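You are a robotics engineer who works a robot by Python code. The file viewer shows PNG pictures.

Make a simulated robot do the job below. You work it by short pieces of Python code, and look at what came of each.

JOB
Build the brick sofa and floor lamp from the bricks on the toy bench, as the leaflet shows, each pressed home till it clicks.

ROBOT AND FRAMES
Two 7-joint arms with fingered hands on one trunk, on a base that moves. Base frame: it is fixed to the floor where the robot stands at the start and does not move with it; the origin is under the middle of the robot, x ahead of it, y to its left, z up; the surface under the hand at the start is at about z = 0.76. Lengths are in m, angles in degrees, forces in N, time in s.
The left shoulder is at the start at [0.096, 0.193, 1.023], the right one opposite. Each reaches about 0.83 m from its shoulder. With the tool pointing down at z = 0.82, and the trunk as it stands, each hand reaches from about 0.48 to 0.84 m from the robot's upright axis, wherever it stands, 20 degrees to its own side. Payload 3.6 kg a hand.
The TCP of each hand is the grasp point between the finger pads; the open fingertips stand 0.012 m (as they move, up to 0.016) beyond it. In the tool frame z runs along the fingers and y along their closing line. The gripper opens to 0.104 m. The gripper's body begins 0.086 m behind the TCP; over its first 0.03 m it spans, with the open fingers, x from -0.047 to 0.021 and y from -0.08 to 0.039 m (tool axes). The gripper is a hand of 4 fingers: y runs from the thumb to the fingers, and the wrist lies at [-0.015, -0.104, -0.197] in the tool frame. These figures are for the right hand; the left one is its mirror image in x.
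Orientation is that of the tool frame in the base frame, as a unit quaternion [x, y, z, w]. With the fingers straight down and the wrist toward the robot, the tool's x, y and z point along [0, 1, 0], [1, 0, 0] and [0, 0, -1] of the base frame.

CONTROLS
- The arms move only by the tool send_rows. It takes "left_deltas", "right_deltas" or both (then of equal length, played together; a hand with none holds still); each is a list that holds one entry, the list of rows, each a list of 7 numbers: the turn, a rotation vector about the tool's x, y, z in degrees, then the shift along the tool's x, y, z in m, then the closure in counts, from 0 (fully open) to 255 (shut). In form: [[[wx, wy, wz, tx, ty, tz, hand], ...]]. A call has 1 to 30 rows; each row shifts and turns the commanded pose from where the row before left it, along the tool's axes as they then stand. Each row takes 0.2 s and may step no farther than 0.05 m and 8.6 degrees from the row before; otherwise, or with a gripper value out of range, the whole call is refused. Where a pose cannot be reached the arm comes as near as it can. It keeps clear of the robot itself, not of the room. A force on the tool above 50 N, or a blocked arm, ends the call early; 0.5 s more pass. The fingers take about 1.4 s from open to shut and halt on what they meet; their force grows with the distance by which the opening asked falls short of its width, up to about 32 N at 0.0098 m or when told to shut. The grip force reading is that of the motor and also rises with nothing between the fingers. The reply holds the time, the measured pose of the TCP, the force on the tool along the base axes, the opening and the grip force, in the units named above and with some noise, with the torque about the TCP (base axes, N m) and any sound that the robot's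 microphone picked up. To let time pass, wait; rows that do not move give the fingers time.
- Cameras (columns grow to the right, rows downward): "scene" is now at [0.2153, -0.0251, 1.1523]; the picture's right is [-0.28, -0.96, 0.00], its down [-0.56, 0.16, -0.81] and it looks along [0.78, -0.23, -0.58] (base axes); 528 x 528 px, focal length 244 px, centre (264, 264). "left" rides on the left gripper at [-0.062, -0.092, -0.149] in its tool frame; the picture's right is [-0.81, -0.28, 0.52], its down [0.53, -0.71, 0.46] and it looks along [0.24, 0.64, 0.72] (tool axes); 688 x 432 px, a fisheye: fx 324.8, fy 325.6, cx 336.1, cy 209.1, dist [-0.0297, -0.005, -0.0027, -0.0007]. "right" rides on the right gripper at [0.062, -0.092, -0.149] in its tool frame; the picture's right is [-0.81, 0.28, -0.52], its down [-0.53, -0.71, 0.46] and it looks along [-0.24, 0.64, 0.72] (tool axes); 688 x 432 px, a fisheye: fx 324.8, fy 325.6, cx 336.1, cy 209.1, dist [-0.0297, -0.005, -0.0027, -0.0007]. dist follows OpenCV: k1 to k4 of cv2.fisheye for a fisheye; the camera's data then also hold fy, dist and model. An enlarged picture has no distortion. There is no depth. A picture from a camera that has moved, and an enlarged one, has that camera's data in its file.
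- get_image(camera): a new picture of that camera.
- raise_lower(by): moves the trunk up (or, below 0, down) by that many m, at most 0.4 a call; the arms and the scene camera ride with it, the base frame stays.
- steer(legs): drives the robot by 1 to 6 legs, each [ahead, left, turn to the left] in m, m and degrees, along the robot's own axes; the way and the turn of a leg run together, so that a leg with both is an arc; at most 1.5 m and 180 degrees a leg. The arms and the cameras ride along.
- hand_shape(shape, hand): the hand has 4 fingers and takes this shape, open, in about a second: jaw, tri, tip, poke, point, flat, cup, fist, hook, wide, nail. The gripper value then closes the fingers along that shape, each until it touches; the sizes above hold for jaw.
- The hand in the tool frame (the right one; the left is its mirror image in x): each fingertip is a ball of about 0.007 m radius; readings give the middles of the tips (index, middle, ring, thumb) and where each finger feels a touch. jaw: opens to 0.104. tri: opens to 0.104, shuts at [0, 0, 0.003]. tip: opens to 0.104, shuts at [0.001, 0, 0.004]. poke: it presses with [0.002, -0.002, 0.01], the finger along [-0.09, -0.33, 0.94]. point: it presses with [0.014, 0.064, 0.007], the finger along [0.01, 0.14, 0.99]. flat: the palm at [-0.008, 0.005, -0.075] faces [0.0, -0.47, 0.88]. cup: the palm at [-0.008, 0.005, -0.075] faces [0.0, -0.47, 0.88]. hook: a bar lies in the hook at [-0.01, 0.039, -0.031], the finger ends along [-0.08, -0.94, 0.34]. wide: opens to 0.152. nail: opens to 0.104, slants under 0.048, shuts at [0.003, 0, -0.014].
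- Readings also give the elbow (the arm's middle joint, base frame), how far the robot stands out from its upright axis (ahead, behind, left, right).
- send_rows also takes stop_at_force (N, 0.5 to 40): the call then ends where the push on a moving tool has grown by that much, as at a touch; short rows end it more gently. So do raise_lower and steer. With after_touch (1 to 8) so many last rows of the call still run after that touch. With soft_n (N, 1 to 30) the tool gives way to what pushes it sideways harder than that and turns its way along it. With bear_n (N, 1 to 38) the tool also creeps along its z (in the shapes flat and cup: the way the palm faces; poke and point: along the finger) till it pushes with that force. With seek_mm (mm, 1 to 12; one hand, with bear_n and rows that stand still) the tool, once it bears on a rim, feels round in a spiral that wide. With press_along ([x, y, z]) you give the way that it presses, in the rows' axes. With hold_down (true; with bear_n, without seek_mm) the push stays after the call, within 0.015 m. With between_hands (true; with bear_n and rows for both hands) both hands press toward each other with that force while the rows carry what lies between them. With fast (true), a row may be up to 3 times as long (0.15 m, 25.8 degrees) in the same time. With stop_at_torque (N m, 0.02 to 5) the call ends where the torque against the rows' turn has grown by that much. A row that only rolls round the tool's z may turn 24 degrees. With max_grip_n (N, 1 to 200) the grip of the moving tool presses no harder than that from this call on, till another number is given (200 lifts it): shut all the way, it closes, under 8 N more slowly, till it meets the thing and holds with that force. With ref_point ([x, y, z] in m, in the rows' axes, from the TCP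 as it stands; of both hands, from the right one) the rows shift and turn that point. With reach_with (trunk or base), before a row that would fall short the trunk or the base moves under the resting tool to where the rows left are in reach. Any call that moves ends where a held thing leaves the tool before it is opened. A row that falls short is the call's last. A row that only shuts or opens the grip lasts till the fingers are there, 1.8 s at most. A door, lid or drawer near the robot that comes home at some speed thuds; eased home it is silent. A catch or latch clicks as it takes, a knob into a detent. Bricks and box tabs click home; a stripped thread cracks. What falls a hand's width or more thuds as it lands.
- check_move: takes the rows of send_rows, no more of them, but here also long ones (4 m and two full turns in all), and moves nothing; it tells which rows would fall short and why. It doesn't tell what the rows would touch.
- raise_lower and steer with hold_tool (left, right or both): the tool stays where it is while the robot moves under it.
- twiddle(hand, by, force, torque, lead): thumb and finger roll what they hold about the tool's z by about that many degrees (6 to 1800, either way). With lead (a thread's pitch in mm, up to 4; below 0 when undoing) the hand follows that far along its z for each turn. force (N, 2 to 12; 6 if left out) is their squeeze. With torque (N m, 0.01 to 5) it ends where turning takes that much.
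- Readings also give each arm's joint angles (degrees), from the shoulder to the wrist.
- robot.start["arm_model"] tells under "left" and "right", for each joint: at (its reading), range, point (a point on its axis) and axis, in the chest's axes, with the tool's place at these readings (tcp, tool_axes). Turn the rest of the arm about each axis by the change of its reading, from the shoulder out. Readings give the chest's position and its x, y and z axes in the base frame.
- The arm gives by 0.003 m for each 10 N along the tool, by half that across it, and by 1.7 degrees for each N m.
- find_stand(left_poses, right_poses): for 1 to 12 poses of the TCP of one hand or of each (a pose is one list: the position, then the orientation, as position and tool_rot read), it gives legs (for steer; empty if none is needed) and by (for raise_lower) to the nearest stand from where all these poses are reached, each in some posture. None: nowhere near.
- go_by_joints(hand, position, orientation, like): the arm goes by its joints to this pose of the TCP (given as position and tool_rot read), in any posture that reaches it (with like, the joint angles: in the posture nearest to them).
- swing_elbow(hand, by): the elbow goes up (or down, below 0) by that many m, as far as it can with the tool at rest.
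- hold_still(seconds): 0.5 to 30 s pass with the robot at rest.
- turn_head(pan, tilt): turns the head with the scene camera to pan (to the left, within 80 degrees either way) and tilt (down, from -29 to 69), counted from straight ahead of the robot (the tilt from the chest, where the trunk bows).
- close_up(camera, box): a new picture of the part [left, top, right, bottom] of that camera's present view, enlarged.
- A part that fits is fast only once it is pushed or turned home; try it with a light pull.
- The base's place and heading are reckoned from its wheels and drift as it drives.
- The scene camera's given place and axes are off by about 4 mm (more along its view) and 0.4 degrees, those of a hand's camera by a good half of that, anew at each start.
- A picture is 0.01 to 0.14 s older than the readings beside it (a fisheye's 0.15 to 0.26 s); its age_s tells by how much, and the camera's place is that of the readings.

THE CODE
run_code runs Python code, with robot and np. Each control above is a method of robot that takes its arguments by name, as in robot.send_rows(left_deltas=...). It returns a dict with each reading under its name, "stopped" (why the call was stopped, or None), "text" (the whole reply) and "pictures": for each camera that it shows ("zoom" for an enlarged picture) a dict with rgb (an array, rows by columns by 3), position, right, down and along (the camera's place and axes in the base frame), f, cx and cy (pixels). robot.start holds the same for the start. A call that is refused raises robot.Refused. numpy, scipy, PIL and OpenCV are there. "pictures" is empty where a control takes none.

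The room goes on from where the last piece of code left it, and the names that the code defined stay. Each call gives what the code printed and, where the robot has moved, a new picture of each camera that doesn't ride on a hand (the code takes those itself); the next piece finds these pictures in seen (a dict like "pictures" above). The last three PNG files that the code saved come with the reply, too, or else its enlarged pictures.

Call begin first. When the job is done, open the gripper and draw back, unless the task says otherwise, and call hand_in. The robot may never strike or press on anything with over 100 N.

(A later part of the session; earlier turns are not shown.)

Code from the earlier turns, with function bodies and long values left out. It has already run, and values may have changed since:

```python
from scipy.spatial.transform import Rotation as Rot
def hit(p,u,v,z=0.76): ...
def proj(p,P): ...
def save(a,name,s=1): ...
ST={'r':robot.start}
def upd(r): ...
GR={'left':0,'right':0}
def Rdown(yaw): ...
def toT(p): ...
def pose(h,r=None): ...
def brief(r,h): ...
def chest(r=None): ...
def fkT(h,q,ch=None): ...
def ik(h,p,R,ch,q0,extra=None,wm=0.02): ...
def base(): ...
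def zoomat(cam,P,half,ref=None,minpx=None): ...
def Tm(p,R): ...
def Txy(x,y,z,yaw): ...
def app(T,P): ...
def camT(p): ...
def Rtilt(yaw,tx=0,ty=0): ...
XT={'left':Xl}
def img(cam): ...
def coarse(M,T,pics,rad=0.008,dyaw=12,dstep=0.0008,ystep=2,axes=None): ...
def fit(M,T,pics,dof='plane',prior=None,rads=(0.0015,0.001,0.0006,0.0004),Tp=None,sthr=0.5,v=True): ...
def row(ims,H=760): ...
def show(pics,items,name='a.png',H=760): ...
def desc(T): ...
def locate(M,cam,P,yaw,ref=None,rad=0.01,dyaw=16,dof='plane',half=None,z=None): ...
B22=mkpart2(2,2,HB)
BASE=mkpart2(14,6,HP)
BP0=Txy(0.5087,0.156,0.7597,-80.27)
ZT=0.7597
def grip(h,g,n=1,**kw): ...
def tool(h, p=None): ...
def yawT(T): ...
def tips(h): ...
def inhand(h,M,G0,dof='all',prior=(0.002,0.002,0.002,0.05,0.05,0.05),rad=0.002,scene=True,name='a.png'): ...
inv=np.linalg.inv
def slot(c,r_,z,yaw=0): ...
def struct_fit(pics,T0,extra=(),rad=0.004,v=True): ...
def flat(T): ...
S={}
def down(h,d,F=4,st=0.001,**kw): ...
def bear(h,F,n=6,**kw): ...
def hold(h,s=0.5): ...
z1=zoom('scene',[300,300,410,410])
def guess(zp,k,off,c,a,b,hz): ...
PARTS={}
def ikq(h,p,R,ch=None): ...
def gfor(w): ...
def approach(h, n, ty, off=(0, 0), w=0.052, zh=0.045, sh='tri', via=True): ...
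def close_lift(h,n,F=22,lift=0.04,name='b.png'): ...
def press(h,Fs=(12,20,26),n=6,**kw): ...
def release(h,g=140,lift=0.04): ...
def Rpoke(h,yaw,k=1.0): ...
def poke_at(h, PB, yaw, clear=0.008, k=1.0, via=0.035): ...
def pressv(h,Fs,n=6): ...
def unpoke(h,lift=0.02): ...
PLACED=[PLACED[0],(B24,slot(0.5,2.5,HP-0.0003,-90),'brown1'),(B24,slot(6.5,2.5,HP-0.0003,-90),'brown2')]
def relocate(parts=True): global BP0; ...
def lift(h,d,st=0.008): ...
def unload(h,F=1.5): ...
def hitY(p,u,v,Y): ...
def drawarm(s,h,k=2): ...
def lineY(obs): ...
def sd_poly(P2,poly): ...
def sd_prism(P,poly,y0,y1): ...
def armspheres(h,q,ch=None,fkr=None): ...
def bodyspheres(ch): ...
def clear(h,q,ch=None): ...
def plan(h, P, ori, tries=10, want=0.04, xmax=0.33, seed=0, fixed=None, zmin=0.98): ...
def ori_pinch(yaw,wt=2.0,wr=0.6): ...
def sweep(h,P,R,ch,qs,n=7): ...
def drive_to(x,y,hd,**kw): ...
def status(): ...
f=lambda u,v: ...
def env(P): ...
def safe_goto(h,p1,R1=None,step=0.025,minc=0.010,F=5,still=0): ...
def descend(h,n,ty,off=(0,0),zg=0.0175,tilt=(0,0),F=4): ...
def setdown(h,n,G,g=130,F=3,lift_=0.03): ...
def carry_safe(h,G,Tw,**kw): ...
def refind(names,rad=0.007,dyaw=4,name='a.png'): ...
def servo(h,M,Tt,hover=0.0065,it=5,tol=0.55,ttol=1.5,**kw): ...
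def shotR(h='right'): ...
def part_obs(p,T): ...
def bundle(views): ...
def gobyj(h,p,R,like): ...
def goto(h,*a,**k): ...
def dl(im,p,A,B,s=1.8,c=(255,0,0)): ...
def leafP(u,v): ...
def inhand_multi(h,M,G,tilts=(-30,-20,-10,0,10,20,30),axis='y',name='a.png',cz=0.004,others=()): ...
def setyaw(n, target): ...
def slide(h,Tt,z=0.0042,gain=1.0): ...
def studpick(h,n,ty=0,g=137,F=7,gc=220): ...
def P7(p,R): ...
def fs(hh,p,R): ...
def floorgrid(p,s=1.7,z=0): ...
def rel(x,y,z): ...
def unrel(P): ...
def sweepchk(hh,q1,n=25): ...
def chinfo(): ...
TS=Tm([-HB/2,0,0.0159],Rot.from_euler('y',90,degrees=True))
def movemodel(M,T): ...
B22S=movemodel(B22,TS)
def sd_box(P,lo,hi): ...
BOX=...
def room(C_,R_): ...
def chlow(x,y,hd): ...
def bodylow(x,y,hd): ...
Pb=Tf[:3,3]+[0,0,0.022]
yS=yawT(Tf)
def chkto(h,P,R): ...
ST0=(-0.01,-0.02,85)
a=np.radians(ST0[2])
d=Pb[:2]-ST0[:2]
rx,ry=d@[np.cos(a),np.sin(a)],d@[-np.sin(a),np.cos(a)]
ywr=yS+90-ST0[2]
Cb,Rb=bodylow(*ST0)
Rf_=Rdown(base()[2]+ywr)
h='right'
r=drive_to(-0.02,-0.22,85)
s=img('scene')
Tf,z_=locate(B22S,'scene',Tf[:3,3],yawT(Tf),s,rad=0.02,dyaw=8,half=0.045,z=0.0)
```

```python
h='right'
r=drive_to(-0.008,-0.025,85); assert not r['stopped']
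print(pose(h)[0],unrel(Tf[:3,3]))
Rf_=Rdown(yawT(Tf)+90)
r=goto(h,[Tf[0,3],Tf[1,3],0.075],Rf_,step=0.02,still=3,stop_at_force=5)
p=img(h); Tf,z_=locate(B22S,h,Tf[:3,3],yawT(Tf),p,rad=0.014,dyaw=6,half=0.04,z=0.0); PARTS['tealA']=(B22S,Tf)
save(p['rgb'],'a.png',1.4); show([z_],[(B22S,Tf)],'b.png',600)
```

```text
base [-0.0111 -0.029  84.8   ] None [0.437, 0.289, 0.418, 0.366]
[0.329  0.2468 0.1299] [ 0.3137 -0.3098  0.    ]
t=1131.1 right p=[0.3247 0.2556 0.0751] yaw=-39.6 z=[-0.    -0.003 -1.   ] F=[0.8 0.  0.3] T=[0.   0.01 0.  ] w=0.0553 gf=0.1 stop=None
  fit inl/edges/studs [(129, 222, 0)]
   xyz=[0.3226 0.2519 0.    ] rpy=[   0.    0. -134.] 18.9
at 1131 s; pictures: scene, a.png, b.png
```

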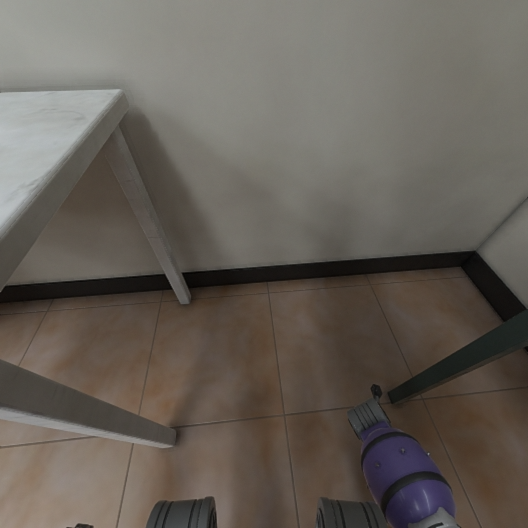

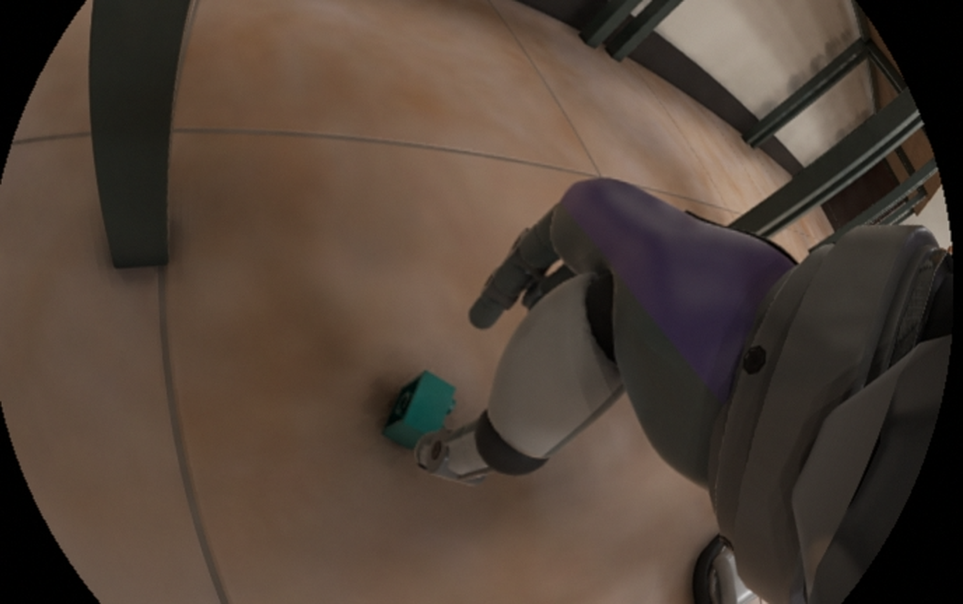

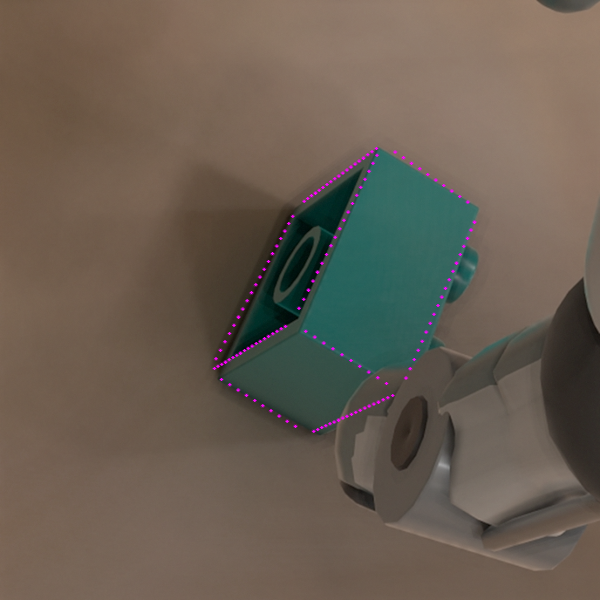

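```python
h='right'
T0_=Txy(Tf[0,3],Tf[1,3],0,-130); Tf=fit(B22S,T0_,[z_],'plane',prior=(0.002,0.002,0.002,0.01,0.01,0.004)); print(desc(Tf)); PARTS['tealA']=(B22S,Tf)
S['ToolW']=camT(p)@inv(XT[h])
r=descend(h,'tealA',90,zg=0.048)
p=img(h); Tf=fit(B22S,coarse(B22S,Tf,[z1:=zoomat(h,app(Tf,B22S['c']),0.035,p)],0.003,0,0.0005,1)[0],[z1],'plane',prior=(0.002,0.002,0.002,0.01,0.01,0.01)); print(desc(Tf)); PARTS['tealA']=(B22S,Tf); S['ToolW']=camT(p)@inv(XT[h])
r=descend(h,'tealA',90,zg=0.021); assert not r['stopped']
G,T=inhand(h,B22S,inv(tool(h))@Tf,dof='z',prior=(0.003,0.003,0.003,0.01,0.01,0.02),scene=False)
```

```text
fit inl/edges/studs [(158, 222, 0)]
xyz=[0.3221 0.2514 0.    ] rpy=[   0.     0.  -130.4]
t=1133.3 right p=[0.3233 0.2504 0.048 ] yaw=-40.4 z=[-0.001  0.004 -1.   ] F=[-0.3 -0.1 -0.1] T=[0.02 0.02 0.04] w=0.0553 gf=0.0 stop=None
  fit inl/edges/studs [(148, 222, 0)]
xyz=[0.3239 0.252  0.    ] rpy=[   0.     0.  -131.3]
t=1135.1 right p=[0.3242 0.2518 0.0209] yaw=-41.1 z=[ 0.     0.003 -1.   ] F=[ 0.5 -0.6 -0.1] T=[0.02 0.01 0.02] w=0.0553 gf=0.0 stop=None
  fit inl/edges/studs [(119, 222, 0)]
   world xyz=[0.3242 0.254  0.0002] rpy=[   0.2   -0.  -136.7] in hand xyz=[ 0.0004 -0.0009  0.0201] rpy=[-179.9    0.1 -174.5]
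at 1135 s; pictures: scene, a.png
```

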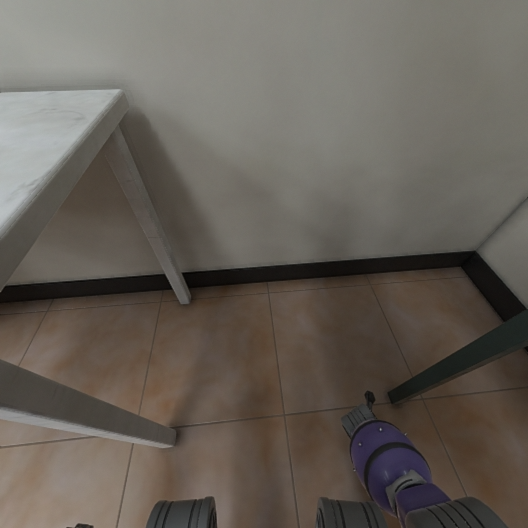

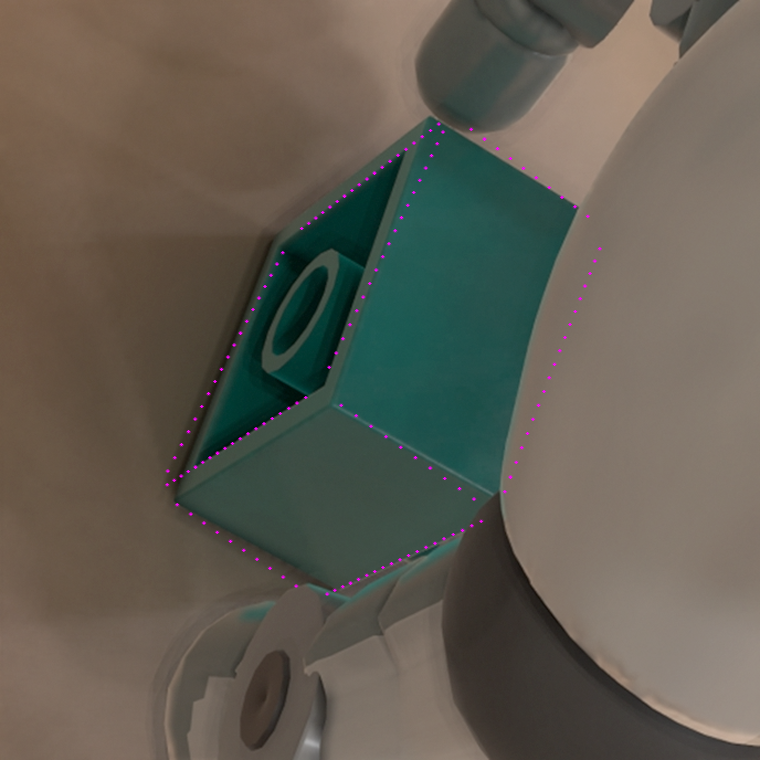

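```python
h='right'
r=grip(h,255,3,max_grip_n=12); brief(r,h); tips(h)
r=down(h,-0.02,None,0.003); tips(h); p1=zoomat(h,app(tool(h),[0,0,0]),0.035)
r=hold(h,4); tips(h); p2=zoomat(h,app(tool(h),[0,0,0]),0.035)
save(row([p1['rgb'],p2['rgb']]),'a.png')
```

```text
t=1137.4 right p=[0.3242 0.2516 0.021 ] yaw=-41.1 z=[ 0.     0.003 -1.   ] F=[-0.2  0.8  0. ] T=[-0.03  0.03  0.  ] w=0.0251 gf=11.7 stop=None
   tips [[0.2, 19.0, 4.3], [-8.1, -4.0, -56.0], [-25.4, -5.9, -64.1], [0.1, -22.3, 3.6]] touch [[0.0005, 0.0147, 0.004], None, None, [0.0004, -0.0167, 0.0039]]
t=1139.2 right p=[0.3247 0.2506 0.0405] yaw=-41.1 z=[ 0.002  0.001 -1.   ] F=[ 0.8 -0.1  0.3] T=[ 0.    0.02 -0.01] w=0.0251 gf=11.9 stop=None
   tips [[0.2, 19.0, 4.3], [-8.7, -1.9, -57.6], [-25.4, -4.9, -65.0], [0.1, -22.3, 3.6]] touch [[0.0004, 0.0152, 0.0038], None, None, [0.0001, -0.0172, 0.0022]]
t=1143.2 right p=[0.3243 0.2509 0.0405] yaw=-41.1 z=[ 0.     0.003 -1.   ] F=[-0.8 -0.2  0.2] T=[ 0.01 -0.02  0.01] w=0.0251 gf=12.5 stop=None
   tips [[0.2, 19.0, 4.3], [-8.7, -1.9, -57.6], [-25.4, -4.9, -65.0], [0.1, -22.3, 3.6]] touch [[-0.0002, 0.0148, 0.0046], None, None, [0.0007, -0.0164, 0.0031]]
at 1143 s; pictures: scene, a.png
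```

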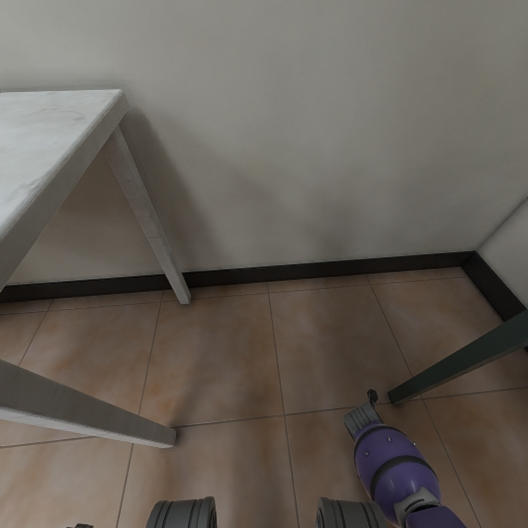

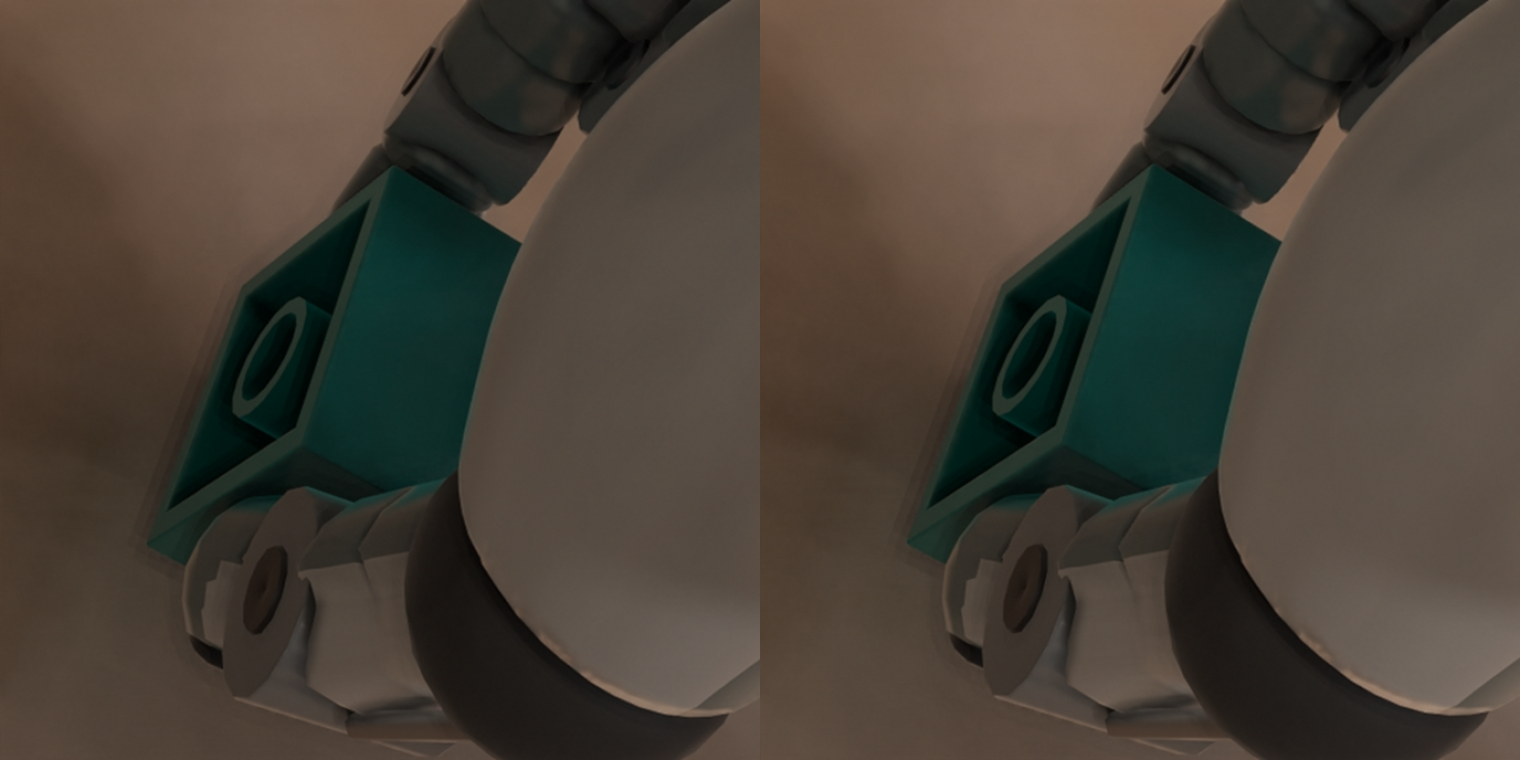

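```python
h='right'
r=goto(h,pose(h)[0]+[0,0,0.09],step=0.02,stop_at_force=8); assert not r['stopped']
r=drive_to(-0.02,-0.22,85); assert not r['stopped']
r=drive_to(-0.215,-0.355,85); assert not r['stopped']
hd=base()[2]
r=goto(h,rel(0.33,-0.28,0.31),Rdown(hd),step=0.02,ang=5); assert not r['stopped']; tips(h); print(r['right_joint angles'])
r=goto('left',rel(0.33,0.27,0.31),Rdown(hd)); print(r['left_joint angles'])
for by in (0.16,0.16):
    r=upd(robot.raise_lower(by=by)); print(r['stopped']); chinfo()
tips(h)
```

```text
t=1147.3 right p=[0.3237 0.2521 0.1301] yaw=-41.1 z=[ 0.     0.003 -1.   ] F=[-0.2  0.4  0.3] T=[ 0.01  0.02 -0.02] w=0.0255 gf=12.1 stop=None
base [-0.0193 -0.2164 85.    ] None [0.441, 0.29, 0.418, 0.351]
base [-0.2141 -0.3579 84.8   ] None [0.441, 0.29, 0.418, 0.351]
t=1157.5 right p=[ 0.0939 -0.0541  0.3095] yaw=84.7 z=[-0.004 -0.001 -1.   ] F=[ 0.1 -0.4 -0.6] T=[-0.    0.01  0.01] w=0.0243 gf=12.0 stop=None
   tips [[0.0, 18.3, 4.5], [-8.7, -1.9, -57.6], [-24.7, -3.9, -65.6], [0.9, -22.9, 2.7]] touch [[-0.0003, 0.0138, 0.0037], None, None, [0.0011, -0.0164, 0.0033]]
[5.9, 76.6, -30.2, 133.4, -25.4, -48.9, 95.1]
t=1159.0 left p=[-0.455  -0.0041  0.3092] yaw=84.8 z=[-0.     0.002 -1.   ] F=[ 0.6 -0.1 -0.2] T=[-0.02  0.02  0.  ] w=0.0428 gf=0.0 stop=None
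[-7.4, 24.0, 10.1, 133.8, 13.7, -42.8, 14.3]
None
chest [ 0.109 -0.001  0.942] pitch 41.7 cam [0.243 0.    1.034] out [0.383, 0.299, 0.398, 0.533] [-0.161, 0.376]
    left [0.33  0.271 0.469] [-4.2, 25.6, 8.4, 132.1, 15.0, -49.6, 14.8] elbow [-0.06  0.33  0.71]
    right [ 0.331 -0.28   0.47 ] [-4.1, 57.7, -8.3, 131.6, -2.9, -45.7, 59.8] elbow [ 0.02 -0.45  0.79]
None
chest [ 0.07  -0.001  1.102] pitch 33.2 cam [0.197 0.    1.2  ] out [0.377, 0.28, 0.404, 0.479] [-0.321, 0.216]
    left [0.33  0.27  0.629] [-4.4, 26.8, 6.0, 128.8, 15.7, -53.8, 15.2] elbow [-0.06  0.34  0.85]
    right [ 0.33  -0.28   0.629] [-4.9, 42.3, -1.5, 128.2, 11.2, -49.9, 34.3] elbow [-0.03 -0.4   0.89]
   tips [[0.0, 18.3, 4.5], [-8.7, -1.9, -57.6], [-24.7, -3.9, -65.6], [1.2, -21.8, 2.9]] touch [[0.0003, 0.0139, 0.0046], None, None, [0.0015, -0.0167, 0.002]]
at 1164 s; pictures: scene
```

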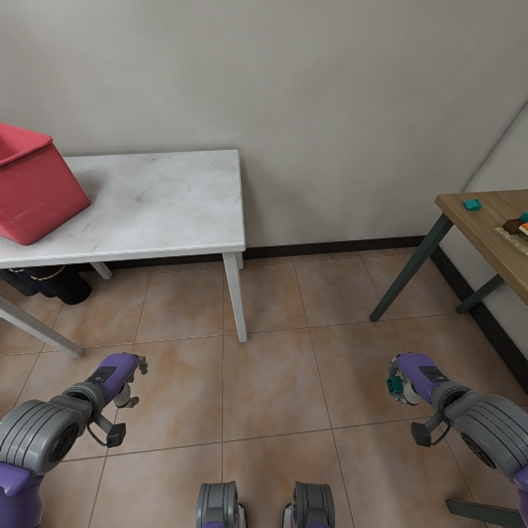

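```python
hd=base()[2]
for hh,sg in (('left',1),('right',-1)):
    P=rel(0.40,sg*0.30,0.93); R_=Rdown(hd-sg*20); q1,e,m=ik(hh,P,R_,chest(),np.array([100,85,-60,125,100,-65,0.])); print(q1.round(0),e,m)
    w,lo,hi=sweepchk(hh,q1); assert w[0]>0.04 and lo[0]>-0.87 and hi[1]<0.27
    r=gobyj(hh,P,R_,q1)
tips('right'); assert ST['r']['right_grip_width']>0.02
r=drive_to(-0.18,-0.33,0); assert not r['stopped']
r=upd(robot.turn_head(pan=15,tilt=35)); status()
```

```text
[109. 100. -69. 137.  85. -58.  21.] 3.0042037422186507e-06 6.574653186043804
left sweep (0.714, 'fing', 'table') [-0.76 -0.44  0.64] [-0.29  0.16  1.19]
t=1167.8 left p=[-0.477   0.0687  0.9309] yaw=64.8 z=[-0.002  0.002 -1.   ] F=[-0.4 -0.2  0.3] T=[-0.02 -0.03  0.04] w=0.0428 gf=0.1 stop=None
[100.0, 101.2, -59.3, 137.3, 86.1, -56.9, 21.2]
[110. 100. -68. 138.  85. -59.  22.] 3.0317529724978305e-06 6.3561394881278375
right sweep (0.153, 'elbow', 'table') [-0.02 -0.48  0.64] [0.36 0.12 1.18]
t=1171.8 right p=[0.1216 0.0134 0.9302] yaw=105.0 z=[ 0.001  0.003 -1.   ] F=[-0.1 -0.7 -0.2] T=[-0.03 -0.   -0.04] w=0.0249 gf=12.2 stop=None
[101.3, 100.3, -60.1, 137.3, 85.8, -57.5, 21.5]
   tips [[0.2, 17.8, 4.3], [-8.7, -1.9, -57.6], [-24.7, -3.9, -65.6], [0.4, -21.6, 3.6]] touch [[0.0002, 0.015, 0.004], None, None, [-0.0004, -0.0174, 0.0039]]
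base [-0.1795 -0.3279 -0.6   ] None [0.446, 0.281, 0.573, 0.573]
   left [ 0.2193 -0.0297  0.9306] [98.7, 101.3, -58.0, 137.3, 86.3, -56.7, 21.2] (0.242, 'fing', 'table')
   right [ 0.2151 -0.6273  0.93  ] [101.3, 100.3, -60.1, 137.3, 85.8, -57.5, 21.5] (0.244, 'fing', 'table')
   body [0.6203 0.6295 0.8254 0.4787] [-0.1115 -0.3276  1.0951]
at 1177 s; pictures: scene
```

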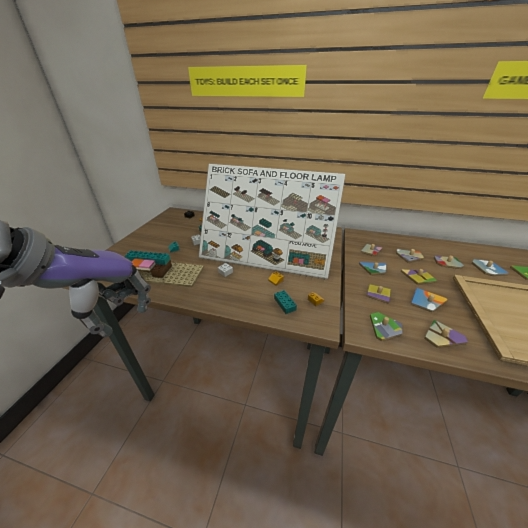

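```python
r=drive_to(0.03,-0.15,0); assert not r['stopped']
r=drive_to(0.04,0.04,0); assert not r['stopped']
r=goto('left',[0.42,0.42,0.97],Rdown(-40))
r=upd(robot.turn_head(pan=5,tilt=42))
q=img('scene'); s2=zoomat('scene',app(BP0,[0,0,0.01]),0.135,q)
TE=PARTS.pop('tealA')
Tc,sc=coarse(BASE,BP0,[s2],0.02,4,0.001,1); print(desc(Tc),sc); Tn=struct_fit([s2],Tc); Tn=flat(Tn); D=Tn@inv(BP0); print('shift',desc(inv(BP0)@Tn)); BP0=Tn
for n,(M_,Tp) in list(PARTS.items()): PARTS[n]=(M_,D@Tp)
show([s2],[(M_,BP0@T_) for M_,T_,_ in PLACED],'b.png',800)
refind(list(PARTS.keys()),name='a.png')
```

```text
base [ 0.0261 -0.151  -0.2   ] None [0.445, 0.282, 0.572, 0.574]
base [ 0.0425  0.0337 -0.4   ] None [0.446, 0.281, 0.573, 0.573]
t=1183.3 left p=[0.4208 0.4194 0.9691] yaw=-40.2 z=[ 0.004 -0.005 -1.   ] F=[ 0.8 -0.1  0.4] T=[-0.02  0.05 -0.01] w=0.0428 gf=0.0 stop=None
xyz=[0.5175 0.1429 0.7597] rpy=[  0.    0.  -83.9] 15.90719
   struct[scene] studs 66/66 med 0.05 xyz=[0.5171 0.1429 0.7597] rpy=[  0.   0. -84.]
shift xyz=[0.004  0.0016 0.    ] rpy=[ 0.  0. -0.]
white1   fit inl/edges/studs [(198, 222, 4)]
   xyz=[ 0.5692 -0.0407  0.7597] rpy=[   0.     0.  -119.7] 22.6
teal2   fit inl/edges/studs [(199, 273, 8)]
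   xyz=[ 0.4808 -0.2421  0.7597] rpy=[   0.     0.  -139.9] 23.4
black   fit inl/edges/studs [(116, 222, 1)]
   xyz=[0.9075 0.2662 0.7597] rpy=[   0.     0.  -100.3] 21.3
amberP   fit inl/edges/studs [(177, 279, 8)]
   xyz=[0.8856 0.1715 0.7597] rpy=[   0.     0.  -110.8] 24.2
tealB   fit inl/edges/studs [(116, 222, 4)]
   xyz=[0.8016 0.1424 0.7597] rpy=[  0.    0.  -37.1] 22.6
white2   fit inl/edges/studs [(187, 222, 4)]
   xyz=[0.7131 0.129  0.7597] rpy=[   0.     0.  -138.4] 22.3
amber1   fit inl/edges/studs [(70, 150, 2)]
   xyz=[ 0.5689 -0.1985  0.7597] rpy=[  0.   0. 147.] 24.2
amber2   fit inl/edges/studs [(129, 195, 2)]
   xyz=[ 0.5155 -0.3191  0.7597] rpy=[  0.   0. -40.] 23.3
tslope1   fit inl/edges/studs [(165, 229, 2)]
   xyz=[0.4575 0.3446 0.7597] rpy=[  0.    0.  166.3] 20.9
tslope2   fit inl/edges/studs [(117, 229, 2)]
   xyz=[0.6474 0.1849 0.7597] rpy=[  0.    0.  133.4] 22.3
at 1184 s; pictures: scene, b.png, a.png
```

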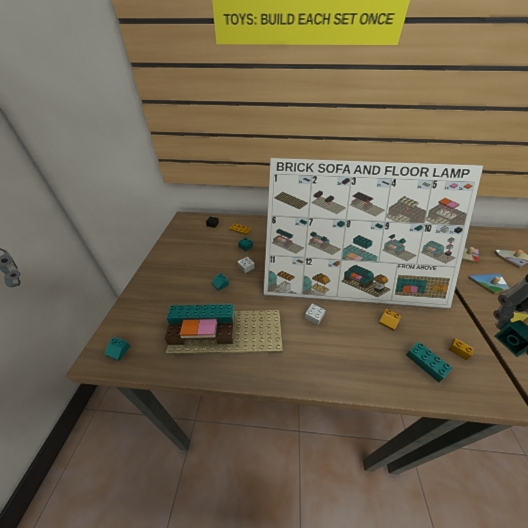

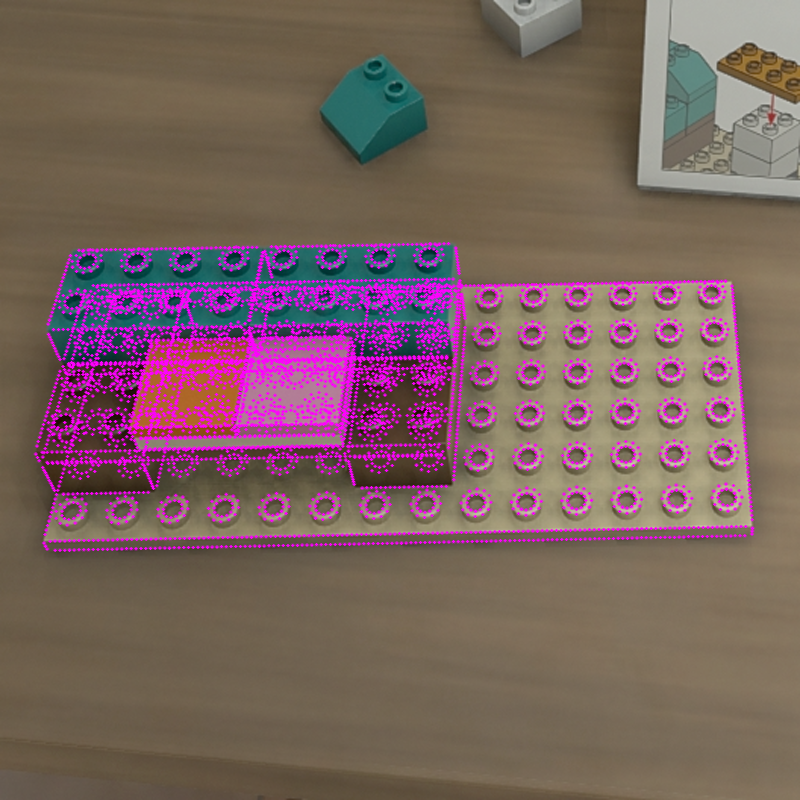

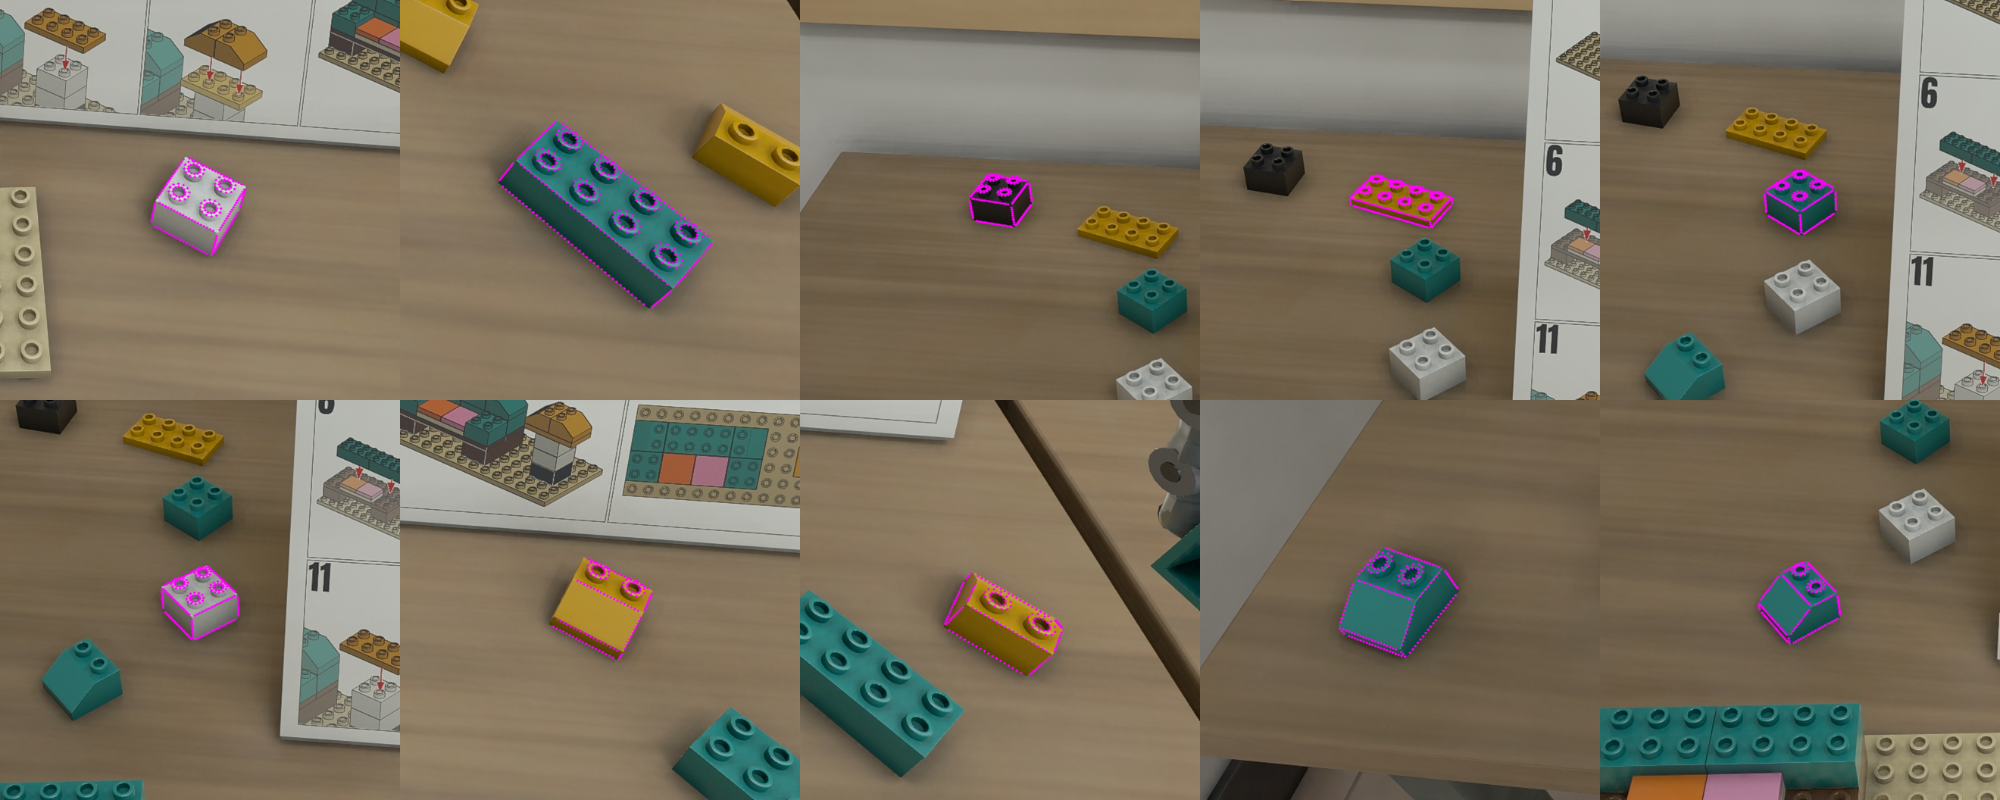

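```python
h='right'; EO=np.array([-0.003,-0.006,0])
r=goto(h,[0.47,-0.12,0.86],Rdown(60),step=0.025,ang=6); assert not r['stopped']; print(r['right_joint angles'])
G0=Tm([0.0004,-0.001,0.0201],Rot.from_euler('xyz',[180,0,180],degrees=True))
G,T=inhand_multi(h,B22S,G0,tilts=(-16,-8,0,8,16),cz=0.016,others=('scene',))
for th in (30,50,65):
    R_=Rtilt(90,0,-th); q,e,m=ikq(h,[0.485,-0.085,0.778],R_); print(th,R_.as_matrix()[:,2].round(2),R_.as_matrix()[:,0].round(2),q,e,m,clear(h,q))
print(ikq(h,app(BP0@slot(0.5,1.5,0.056),[0,0,0]),Rdown(96)))
```

```text
t=1186.2 right p=[ 0.4703 -0.1189  0.8608] yaw=60.0 z=[ 0.     0.002 -1.   ] F=[ 0.2 -0.6  0.2] T=[-0.04 -0.02 -0.02] w=0.025 gf=12.3 stop=None
[98.3, 69.9, -66.5, 128.8, 85.8, -57.8, -4.5]
   tilt -16 28.4
   tilt -8 33.9
   tilt 0 34.9
   tilt 8 26.9
   tilt 16 22.1
  fit inl/edges/studs [(131, 222, 0), (122, 177, 0)]
   world xyz=[ 0.4715 -0.1221  0.8419] rpy=[  0.   -1.  -29.1] in hand xyz=[-0.001  -0.0015  0.0189] rpy=[179.9   1.  179.1]
30 [ 0.5  -0.   -0.87] [-0.87  0.   -0.5 ] [ 85.  66. -74. 131.  58. -39. -34.] 0.0 13 (0.047, 'fing', 'table')
50 [ 0.77 -0.   -0.64] [-0.64  0.   -0.77] [ 89.  70. -92. 137.   4. -29.  -1.] 0.0 7 (0.046, 'fing', 'table')
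65 [ 0.91 -0.   -0.42] [-0.42  0.   -0.91] [ 70.  70. -84. 136. -34. -30.  14.] 0.0 8 (0.033, 'fing', 'table')
(array([113.,   2., -90.,  82.,  93., -53., -22.]), np.float64(0.0), 25)
at 1186 s; pictures: scene, a.png
```

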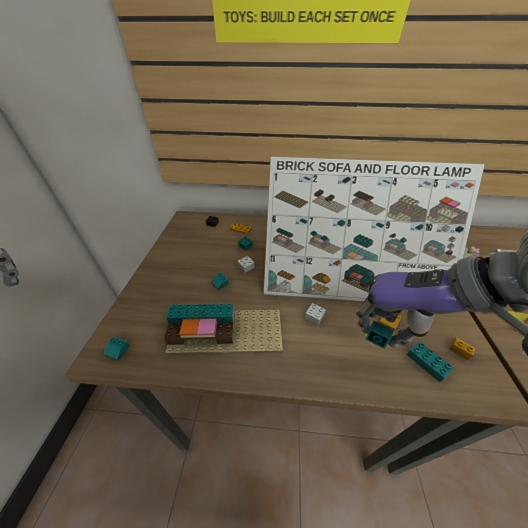

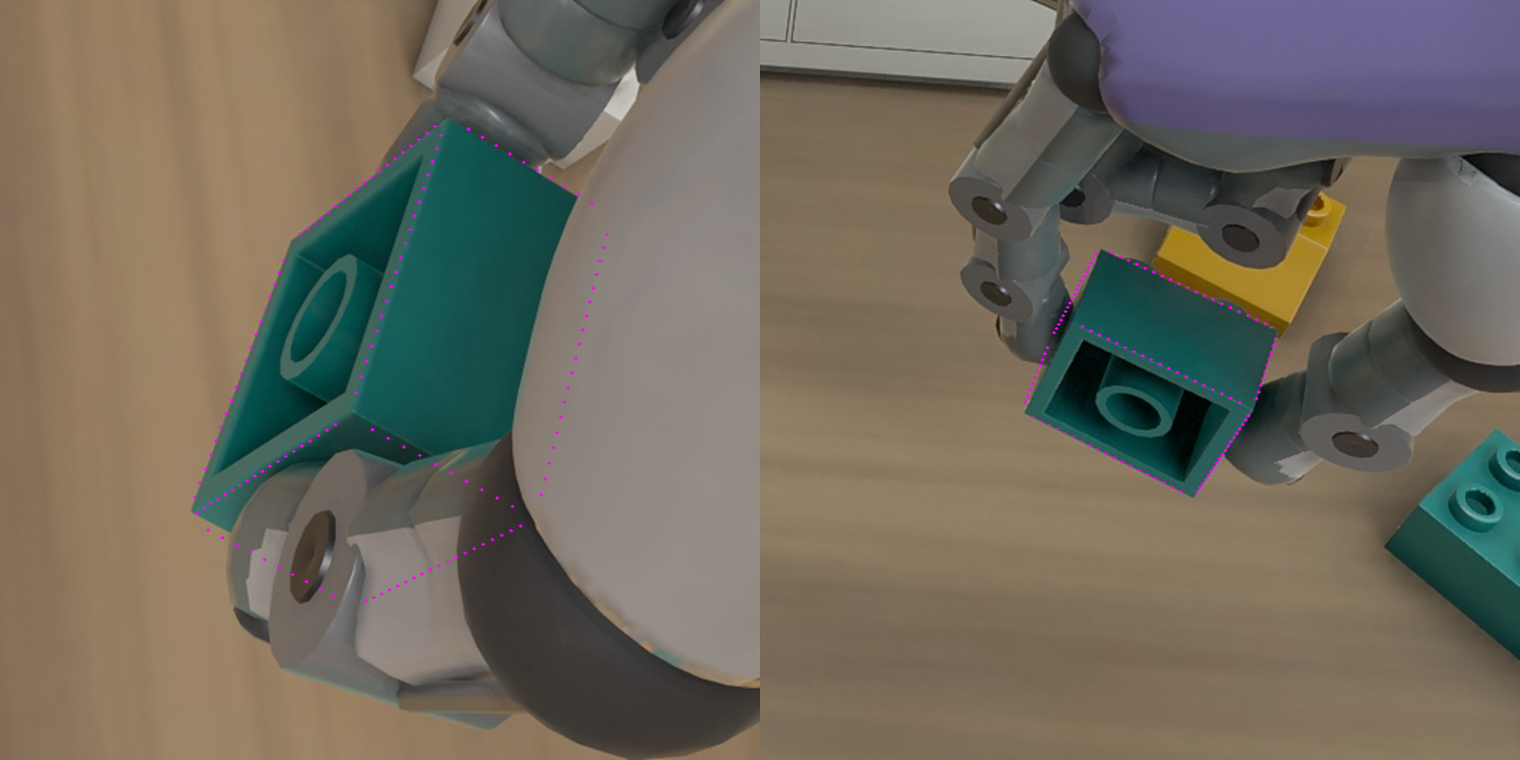

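```python
h='right'
ok=safe_goto(h,[0.495,-0.09,0.85],Rtilt(90,0,-35),step=0.03) and safe_goto(h,[0.497,-0.09,0.82],Rtilt(90,0,-68),step=0.03); assert ok
Tw=tool(h)@G@TS; print(desc(Tw)); cs=app(Tw,[[sx*0.016,sy*0.016,0] for sx in(-1,1) for sy in(-1,1)]); low=cs[:,2].min()-ZT; print(low)
r=down(h,low-0.008,3,0.004); assert not r['stopped']
r=down(h,0.014,2.0,0.001); tips(h)
c=app(tool(h),[0,0,0]); save(row([zoomat(h,c,0.04)['rgb'],zoomat('scene',c,0.06)['rgb']]),'a.png')
```

```text
t=1193.1 right p=[ 0.4948 -0.0908  0.8507] yaw=89.7 z=[ 0.571 -0.002 -0.821] F=[-0.2  0.2 -0.1] T=[0.01 0.02 0.01] w=0.025 gf=12.0 stop=None
   worst (0.117, 'fing', 'table') q [92.0, 69.6, -69.2, 136.4, 63.6, -43.5, -32.6]
t=1198.4 right p=[ 0.4975 -0.091   0.8201] yaw=89.7 z=[ 0.929 -0.002 -0.369] F=[ 0.   0.2 -0.1] T=[-0.01 -0.02  0.02] w=0.025 gf=12.1 stop=None
   worst (0.073, 'fing', 'table') q [51.7, 69.7, -57.2, 139.3, -18.0, -27.0, -4.1]
xyz=[ 0.4972 -0.0925  0.8107] rpy=[-0.5 20.6 -0.3]
0.045208744165473824
t=1200.7 right p=[ 0.498  -0.0903  0.7826] yaw=89.8 z=[ 0.928 -0.001 -0.372] F=[-0.   0.1  0.1] T=[ 0.    0.01 -0.01] w=0.025 gf=11.9 stop=None
t=1203.4 right p=[ 0.4979 -0.0898  0.774 ] yaw=89.7 z=[ 0.929 -0.002 -0.369] F=[-0.1 -0.4  1.1] T=[0.01 0.02 0.  ] w=0.025 gf=12.4 stop=stopped in row 11 (right hand): the force on the tool changed by as much as was asked; the commanded pose now lies on the row's line, as far along as the tool got
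   > stopped in row 11 (right hand): the force on the tool changed by as much as was asked; the commanded pose now lies on the row's line, as far along as the tool got
   tips [[0.2, 17.8, 4.3], [-8.7, -1.9, -57.6], [-24.7, -3.9, -65.6], [0.4, -21.6, 3.6]] touch [[-0.0001, 0.015, 0.0038], None, None, [0.0001, -0.0172, 0.004]]
at 1203 s; pictures: scene, a.png
```

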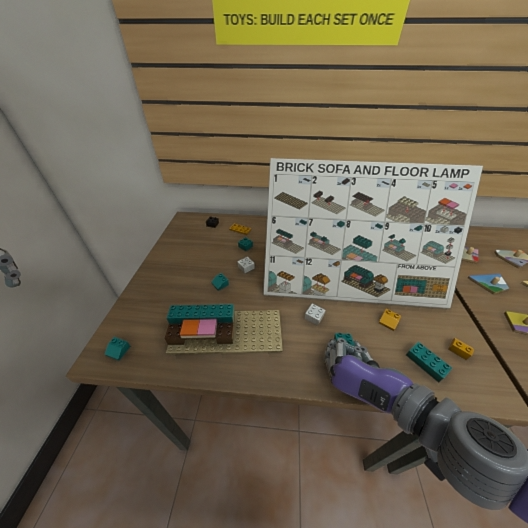

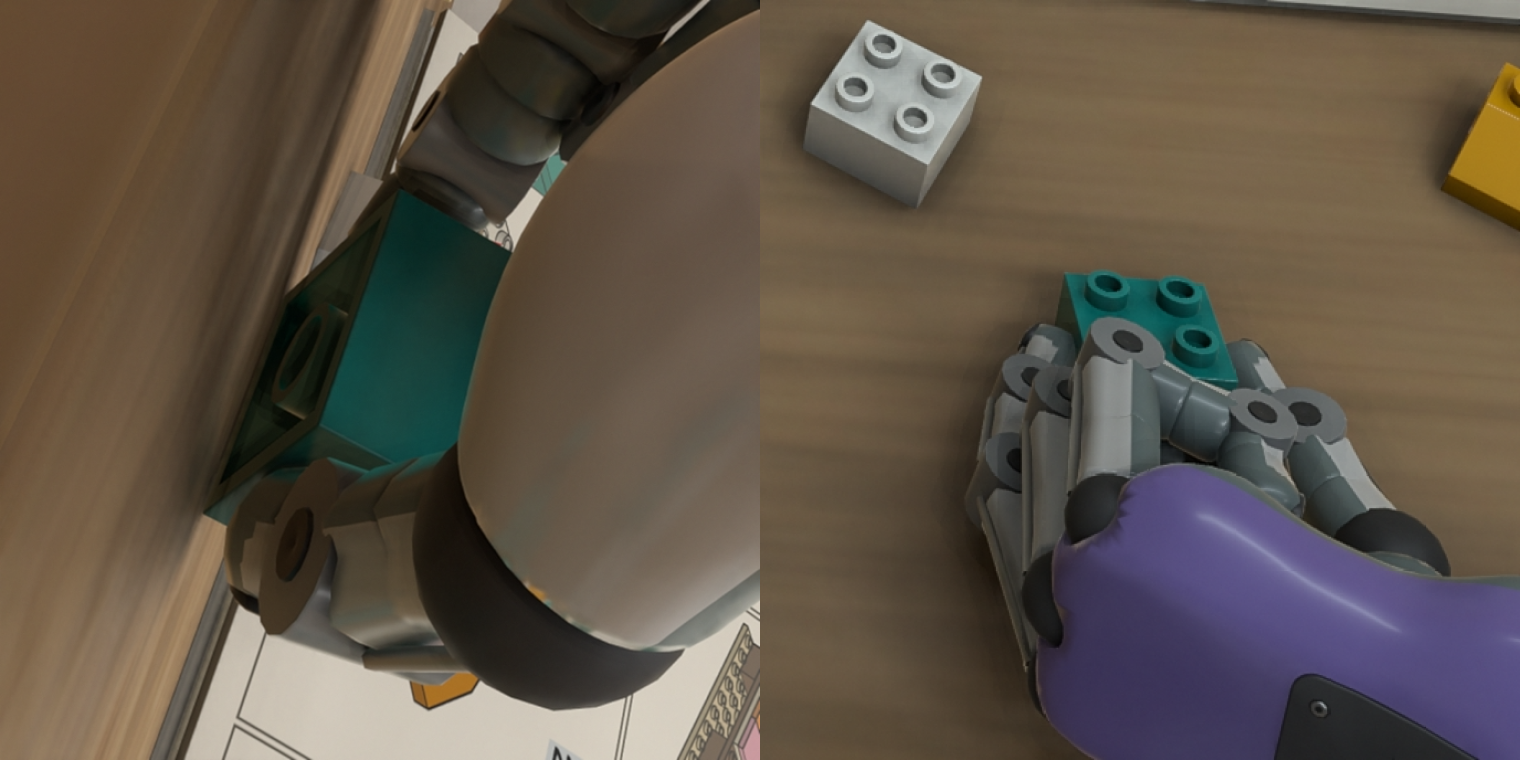

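```python
h='right'
r=grip(h,255,3,max_grip_n=3); brief(r,h)
r=down(h,0.004,2.5,0.001)
r=grip(h,gfor(0.052),3,max_grip_n=20); brief(r,h)
r=down(h,-0.012,None,0.003); r=lift(h,0.04)
ok=safe_goto(h,[0.47,-0.20,0.87],Rtilt(80,0,-10),step=0.04); assert ok
PARTS['tealA']=(B22,Txy(0.497,-0.091,ZT,0)); refind(['tealA'],rad=0.01,dyaw=8)
```

```text
t=1204.4 right p=[ 0.4978 -0.0899  0.774 ] yaw=89.8 z=[ 0.928 -0.001 -0.372] F=[ 0.2 -0.6  0.7] T=[ 0.05 -0.01  0.  ] w=0.0266 gf=3.5 stop=None
t=1205.6 right p=[ 0.4981 -0.0904  0.7699] yaw=89.8 z=[ 0.928 -0.001 -0.372] F=[-0.4  0.3  1.1] T=[ 0.05  0.   -0.03] w=0.027 gf=3.3 stop=None
t=1207.4 right p=[ 0.4986 -0.0907  0.7696] yaw=89.6 z=[ 0.928 -0.004 -0.371] F=[-0.4 -0.8 -0.3] T=[0.   0.01 0.  ] w=0.0521 gf=0.0 stop=None
t=1208.6 right p=[ 0.4987 -0.0903  0.781 ] yaw=89.6 z=[ 0.928 -0.004 -0.371] F=[0.5 0.9 0.8] T=[ 0.03  0.   -0.03] w=0.0521 gf=0.1 stop=None
t=1210.4 right p=[ 0.499  -0.0901  0.8219] yaw=89.6 z=[ 0.928 -0.004 -0.371] F=[ 0.3 -0.5  0.1] T=[-0.01 -0.04 -0.01] w=0.0521 gf=0.0 stop=None
t=1220.6 right p=[ 0.4701 -0.1997  0.871 ] yaw=80.1 z=[ 0.173 -0.029 -0.985] F=[-0.5 -0.3  0.3] T=[-0.    0.01  0.01] w=0.0522 gf=0.0 stop=None
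   worst (0.084, 'fing', 'table') q [91.4, 80.9, -58.7, 122.8, 105.0, -58.7, -48.8]
tealA   fit inl/edges/studs [(165, 222, 4)]
   xyz=[ 0.5034 -0.0926  0.7597] rpy=[ 0.   0.  -0.3] 23.2
at 1221 s; pictures: scene, a.png
```

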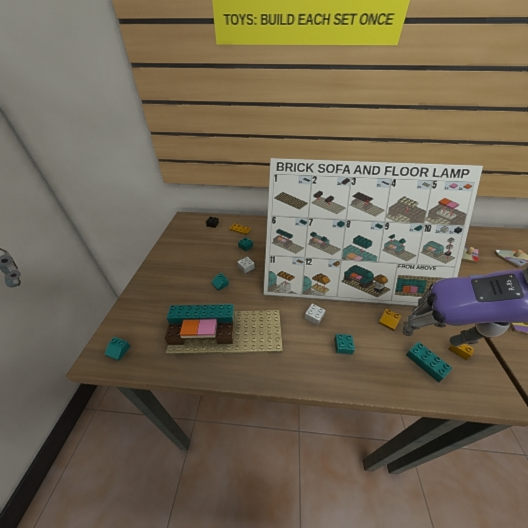

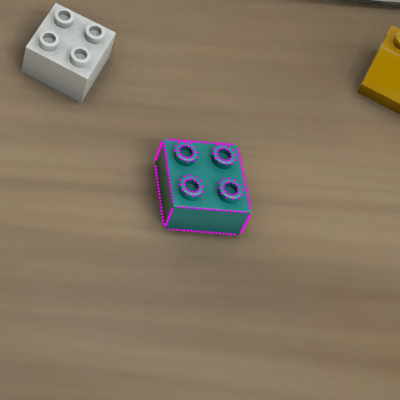

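```python
_upd0=globals().get('_upd0',upd)
def upd(r):
    r=_upd0(r)
    if r.get('stopped') and 'left the tool' in r['stopped'] and not S.get('allow_loss'): print(r['stopped']); raise RuntimeError('held thing left the tool')
    return r
def sidepick(h,n,ty,zg=0.0175,F=14,off=(0,0),w=0.050,sh='tri',zh=0.05):
    T,z_=approach(h,n,ty,off=off,w=w,zh=zh,sh=sh); M=PARTS[n][0]
    r=descend(h,n,ty,off=off,zg=zg+0.002); assert not r['stopped']
    hold(h); G,T=inhand(h,M,inv(tool(h))@T,dof='z',prior=None,name=None)
    # trim the height and centring from what the hand camera sees
    Tl=inv(G); d=np.array([off[0],off[1],zg])-Tl[:3,3]; dv=G[:3,:3]@d; print('   trim',(dv*1000).round(1))
    r=upd(robot.send_rows(**{h+'_deltas':[[[0,0,0,*map(float,dv/2),GR[h]]]*2+[[0,0,0,0,0,0,GR[h]]]*2]},stop_at_force=4))
    G,T=inhand(h,M,inv(tool(h))@T,dof='z',prior=None,name=None)
    r=grip(h,255,3,max_grip_n=F); brief(r,h); tips(h)
    r=down(h,-0.006,None,0.002); G,T=inhand(h,M,G,rad=0.003,name=None); r=hold(h,3); tips(h)
    G,T=inhand(h,M,G,rad=0.001); S['G']=G; return G,T
h='right'
G,T=sidepick(h,'tealA',90,zg=0.020,F=12)
```

```text
t=1225.1 right p=[ 0.5047 -0.0918  0.8093] yaw=89.4 z=[ 0.  0. -1.] F=[0.4 0.6 0.2] T=[ 0.01  0.   -0.03] w=0.0502 gf=0.0 stop=None
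  fit inl/edges/studs [(194, 222, 4)]
   xyz=[ 0.5043 -0.0922  0.7597] rpy=[ 0.   0.  -0.3] 21.9
t=1227.1 right p=[ 0.5037 -0.0902  0.7821] yaw=89.7 z=[ 0.  0. -1.] F=[-0.8 -0.2 -0.4] T=[-0.    0.01 -0.01] w=0.0502 gf=0.0 stop=None
t=1227.6 right p=[ 0.5035 -0.0901  0.7822] yaw=89.7 z=[ 0.  0. -1.] F=[ 0.2  0.8 -0.5] T=[ 0.02 -0.02  0.  ] w=0.0502 gf=0.0 stop=None
  fit inl/edges/studs [(164, 222, 3)]
   world xyz=[ 0.5044 -0.0902  0.7596] rpy=[ 0.   0.1 -0.1] in hand xyz=[-0.0005  0.0003  0.0242] rpy=[-180.    0. -180.]
   trim [-0.5  0.3  4.2]
  fit inl/edges/studs [(165, 222, 2)]
   world xyz=[ 0.5054 -0.0909  0.7589] rpy=[ 0.   0.  -0.2] in hand xyz=[0.0007 0.0005 0.0196] rpy=[-180.    -0.1 -180. ]
t=1230.7 right p=[ 0.5034 -0.0908  0.778 ] yaw=89.7 z=[ 0.  0. -1.] F=[-1.2 -0.3 -0.3] T=[-0.02 -0.01 -0.01] w=0.0263 gf=12.0 stop=None
   tips [[8.8, 18.6, 3.8], [-8.5, 19.1, 3.8], [-24.5, -6.1, -62.3], [-0.1, -23.7, 2.8]] touch [[0.0088, 0.0141, 0.0035], [-0.0091, 0.0137, 0.0028], None, [-0.0003, -0.0164, 0.0027]]
t=1231.6 right p=[ 0.5029 -0.0915  0.7851] yaw=89.9 z=[ 0.  0. -1.] F=[-0.2  0.6 -1.1] T=[-0.02 -0.01 -0.03] w=0.0263 gf=11.8 stop=None
  fit inl/edges/studs [(149, 222, 2)]
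   world xyz=[ 0.5038 -0.0912  0.7657] rpy=[-0.3 -1.5  1.1] in hand xyz=[ 0.0005 -0.0006  0.0191] rpy=[179.6   1.5 178.8]
t=1234.6 right p=[ 0.5028 -0.0917  0.7848] yaw=89.7 z=[ 0.  0. -1.] F=[0.4 0.6 0.2] T=[0.02 0.01 0.  ] w=0.0262 gf=11.7 stop=None
   tips [[8.0, 19.3, 3.9], [-8.5, 19.1, 3.8], [-25.2, -3.6, -66.2], [-0.1, -23.7, 2.8]] touch [[0.0082, 0.0136, 0.0038], [-0.009, 0.014, 0.004], None, [0.0008, -0.0184, 0.0029]]
  fit inl/edges/studs [(146, 222, 2)]
   world xyz=[ 0.5037 -0.0916  0.7656] rpy=[-0.4 -0.7  0.7] in hand xyz=[ 0.0006 -0.0009  0.0189] rpy=[179.6   0.7 179.1]
at 1235 s; pictures: scene, a.png
```

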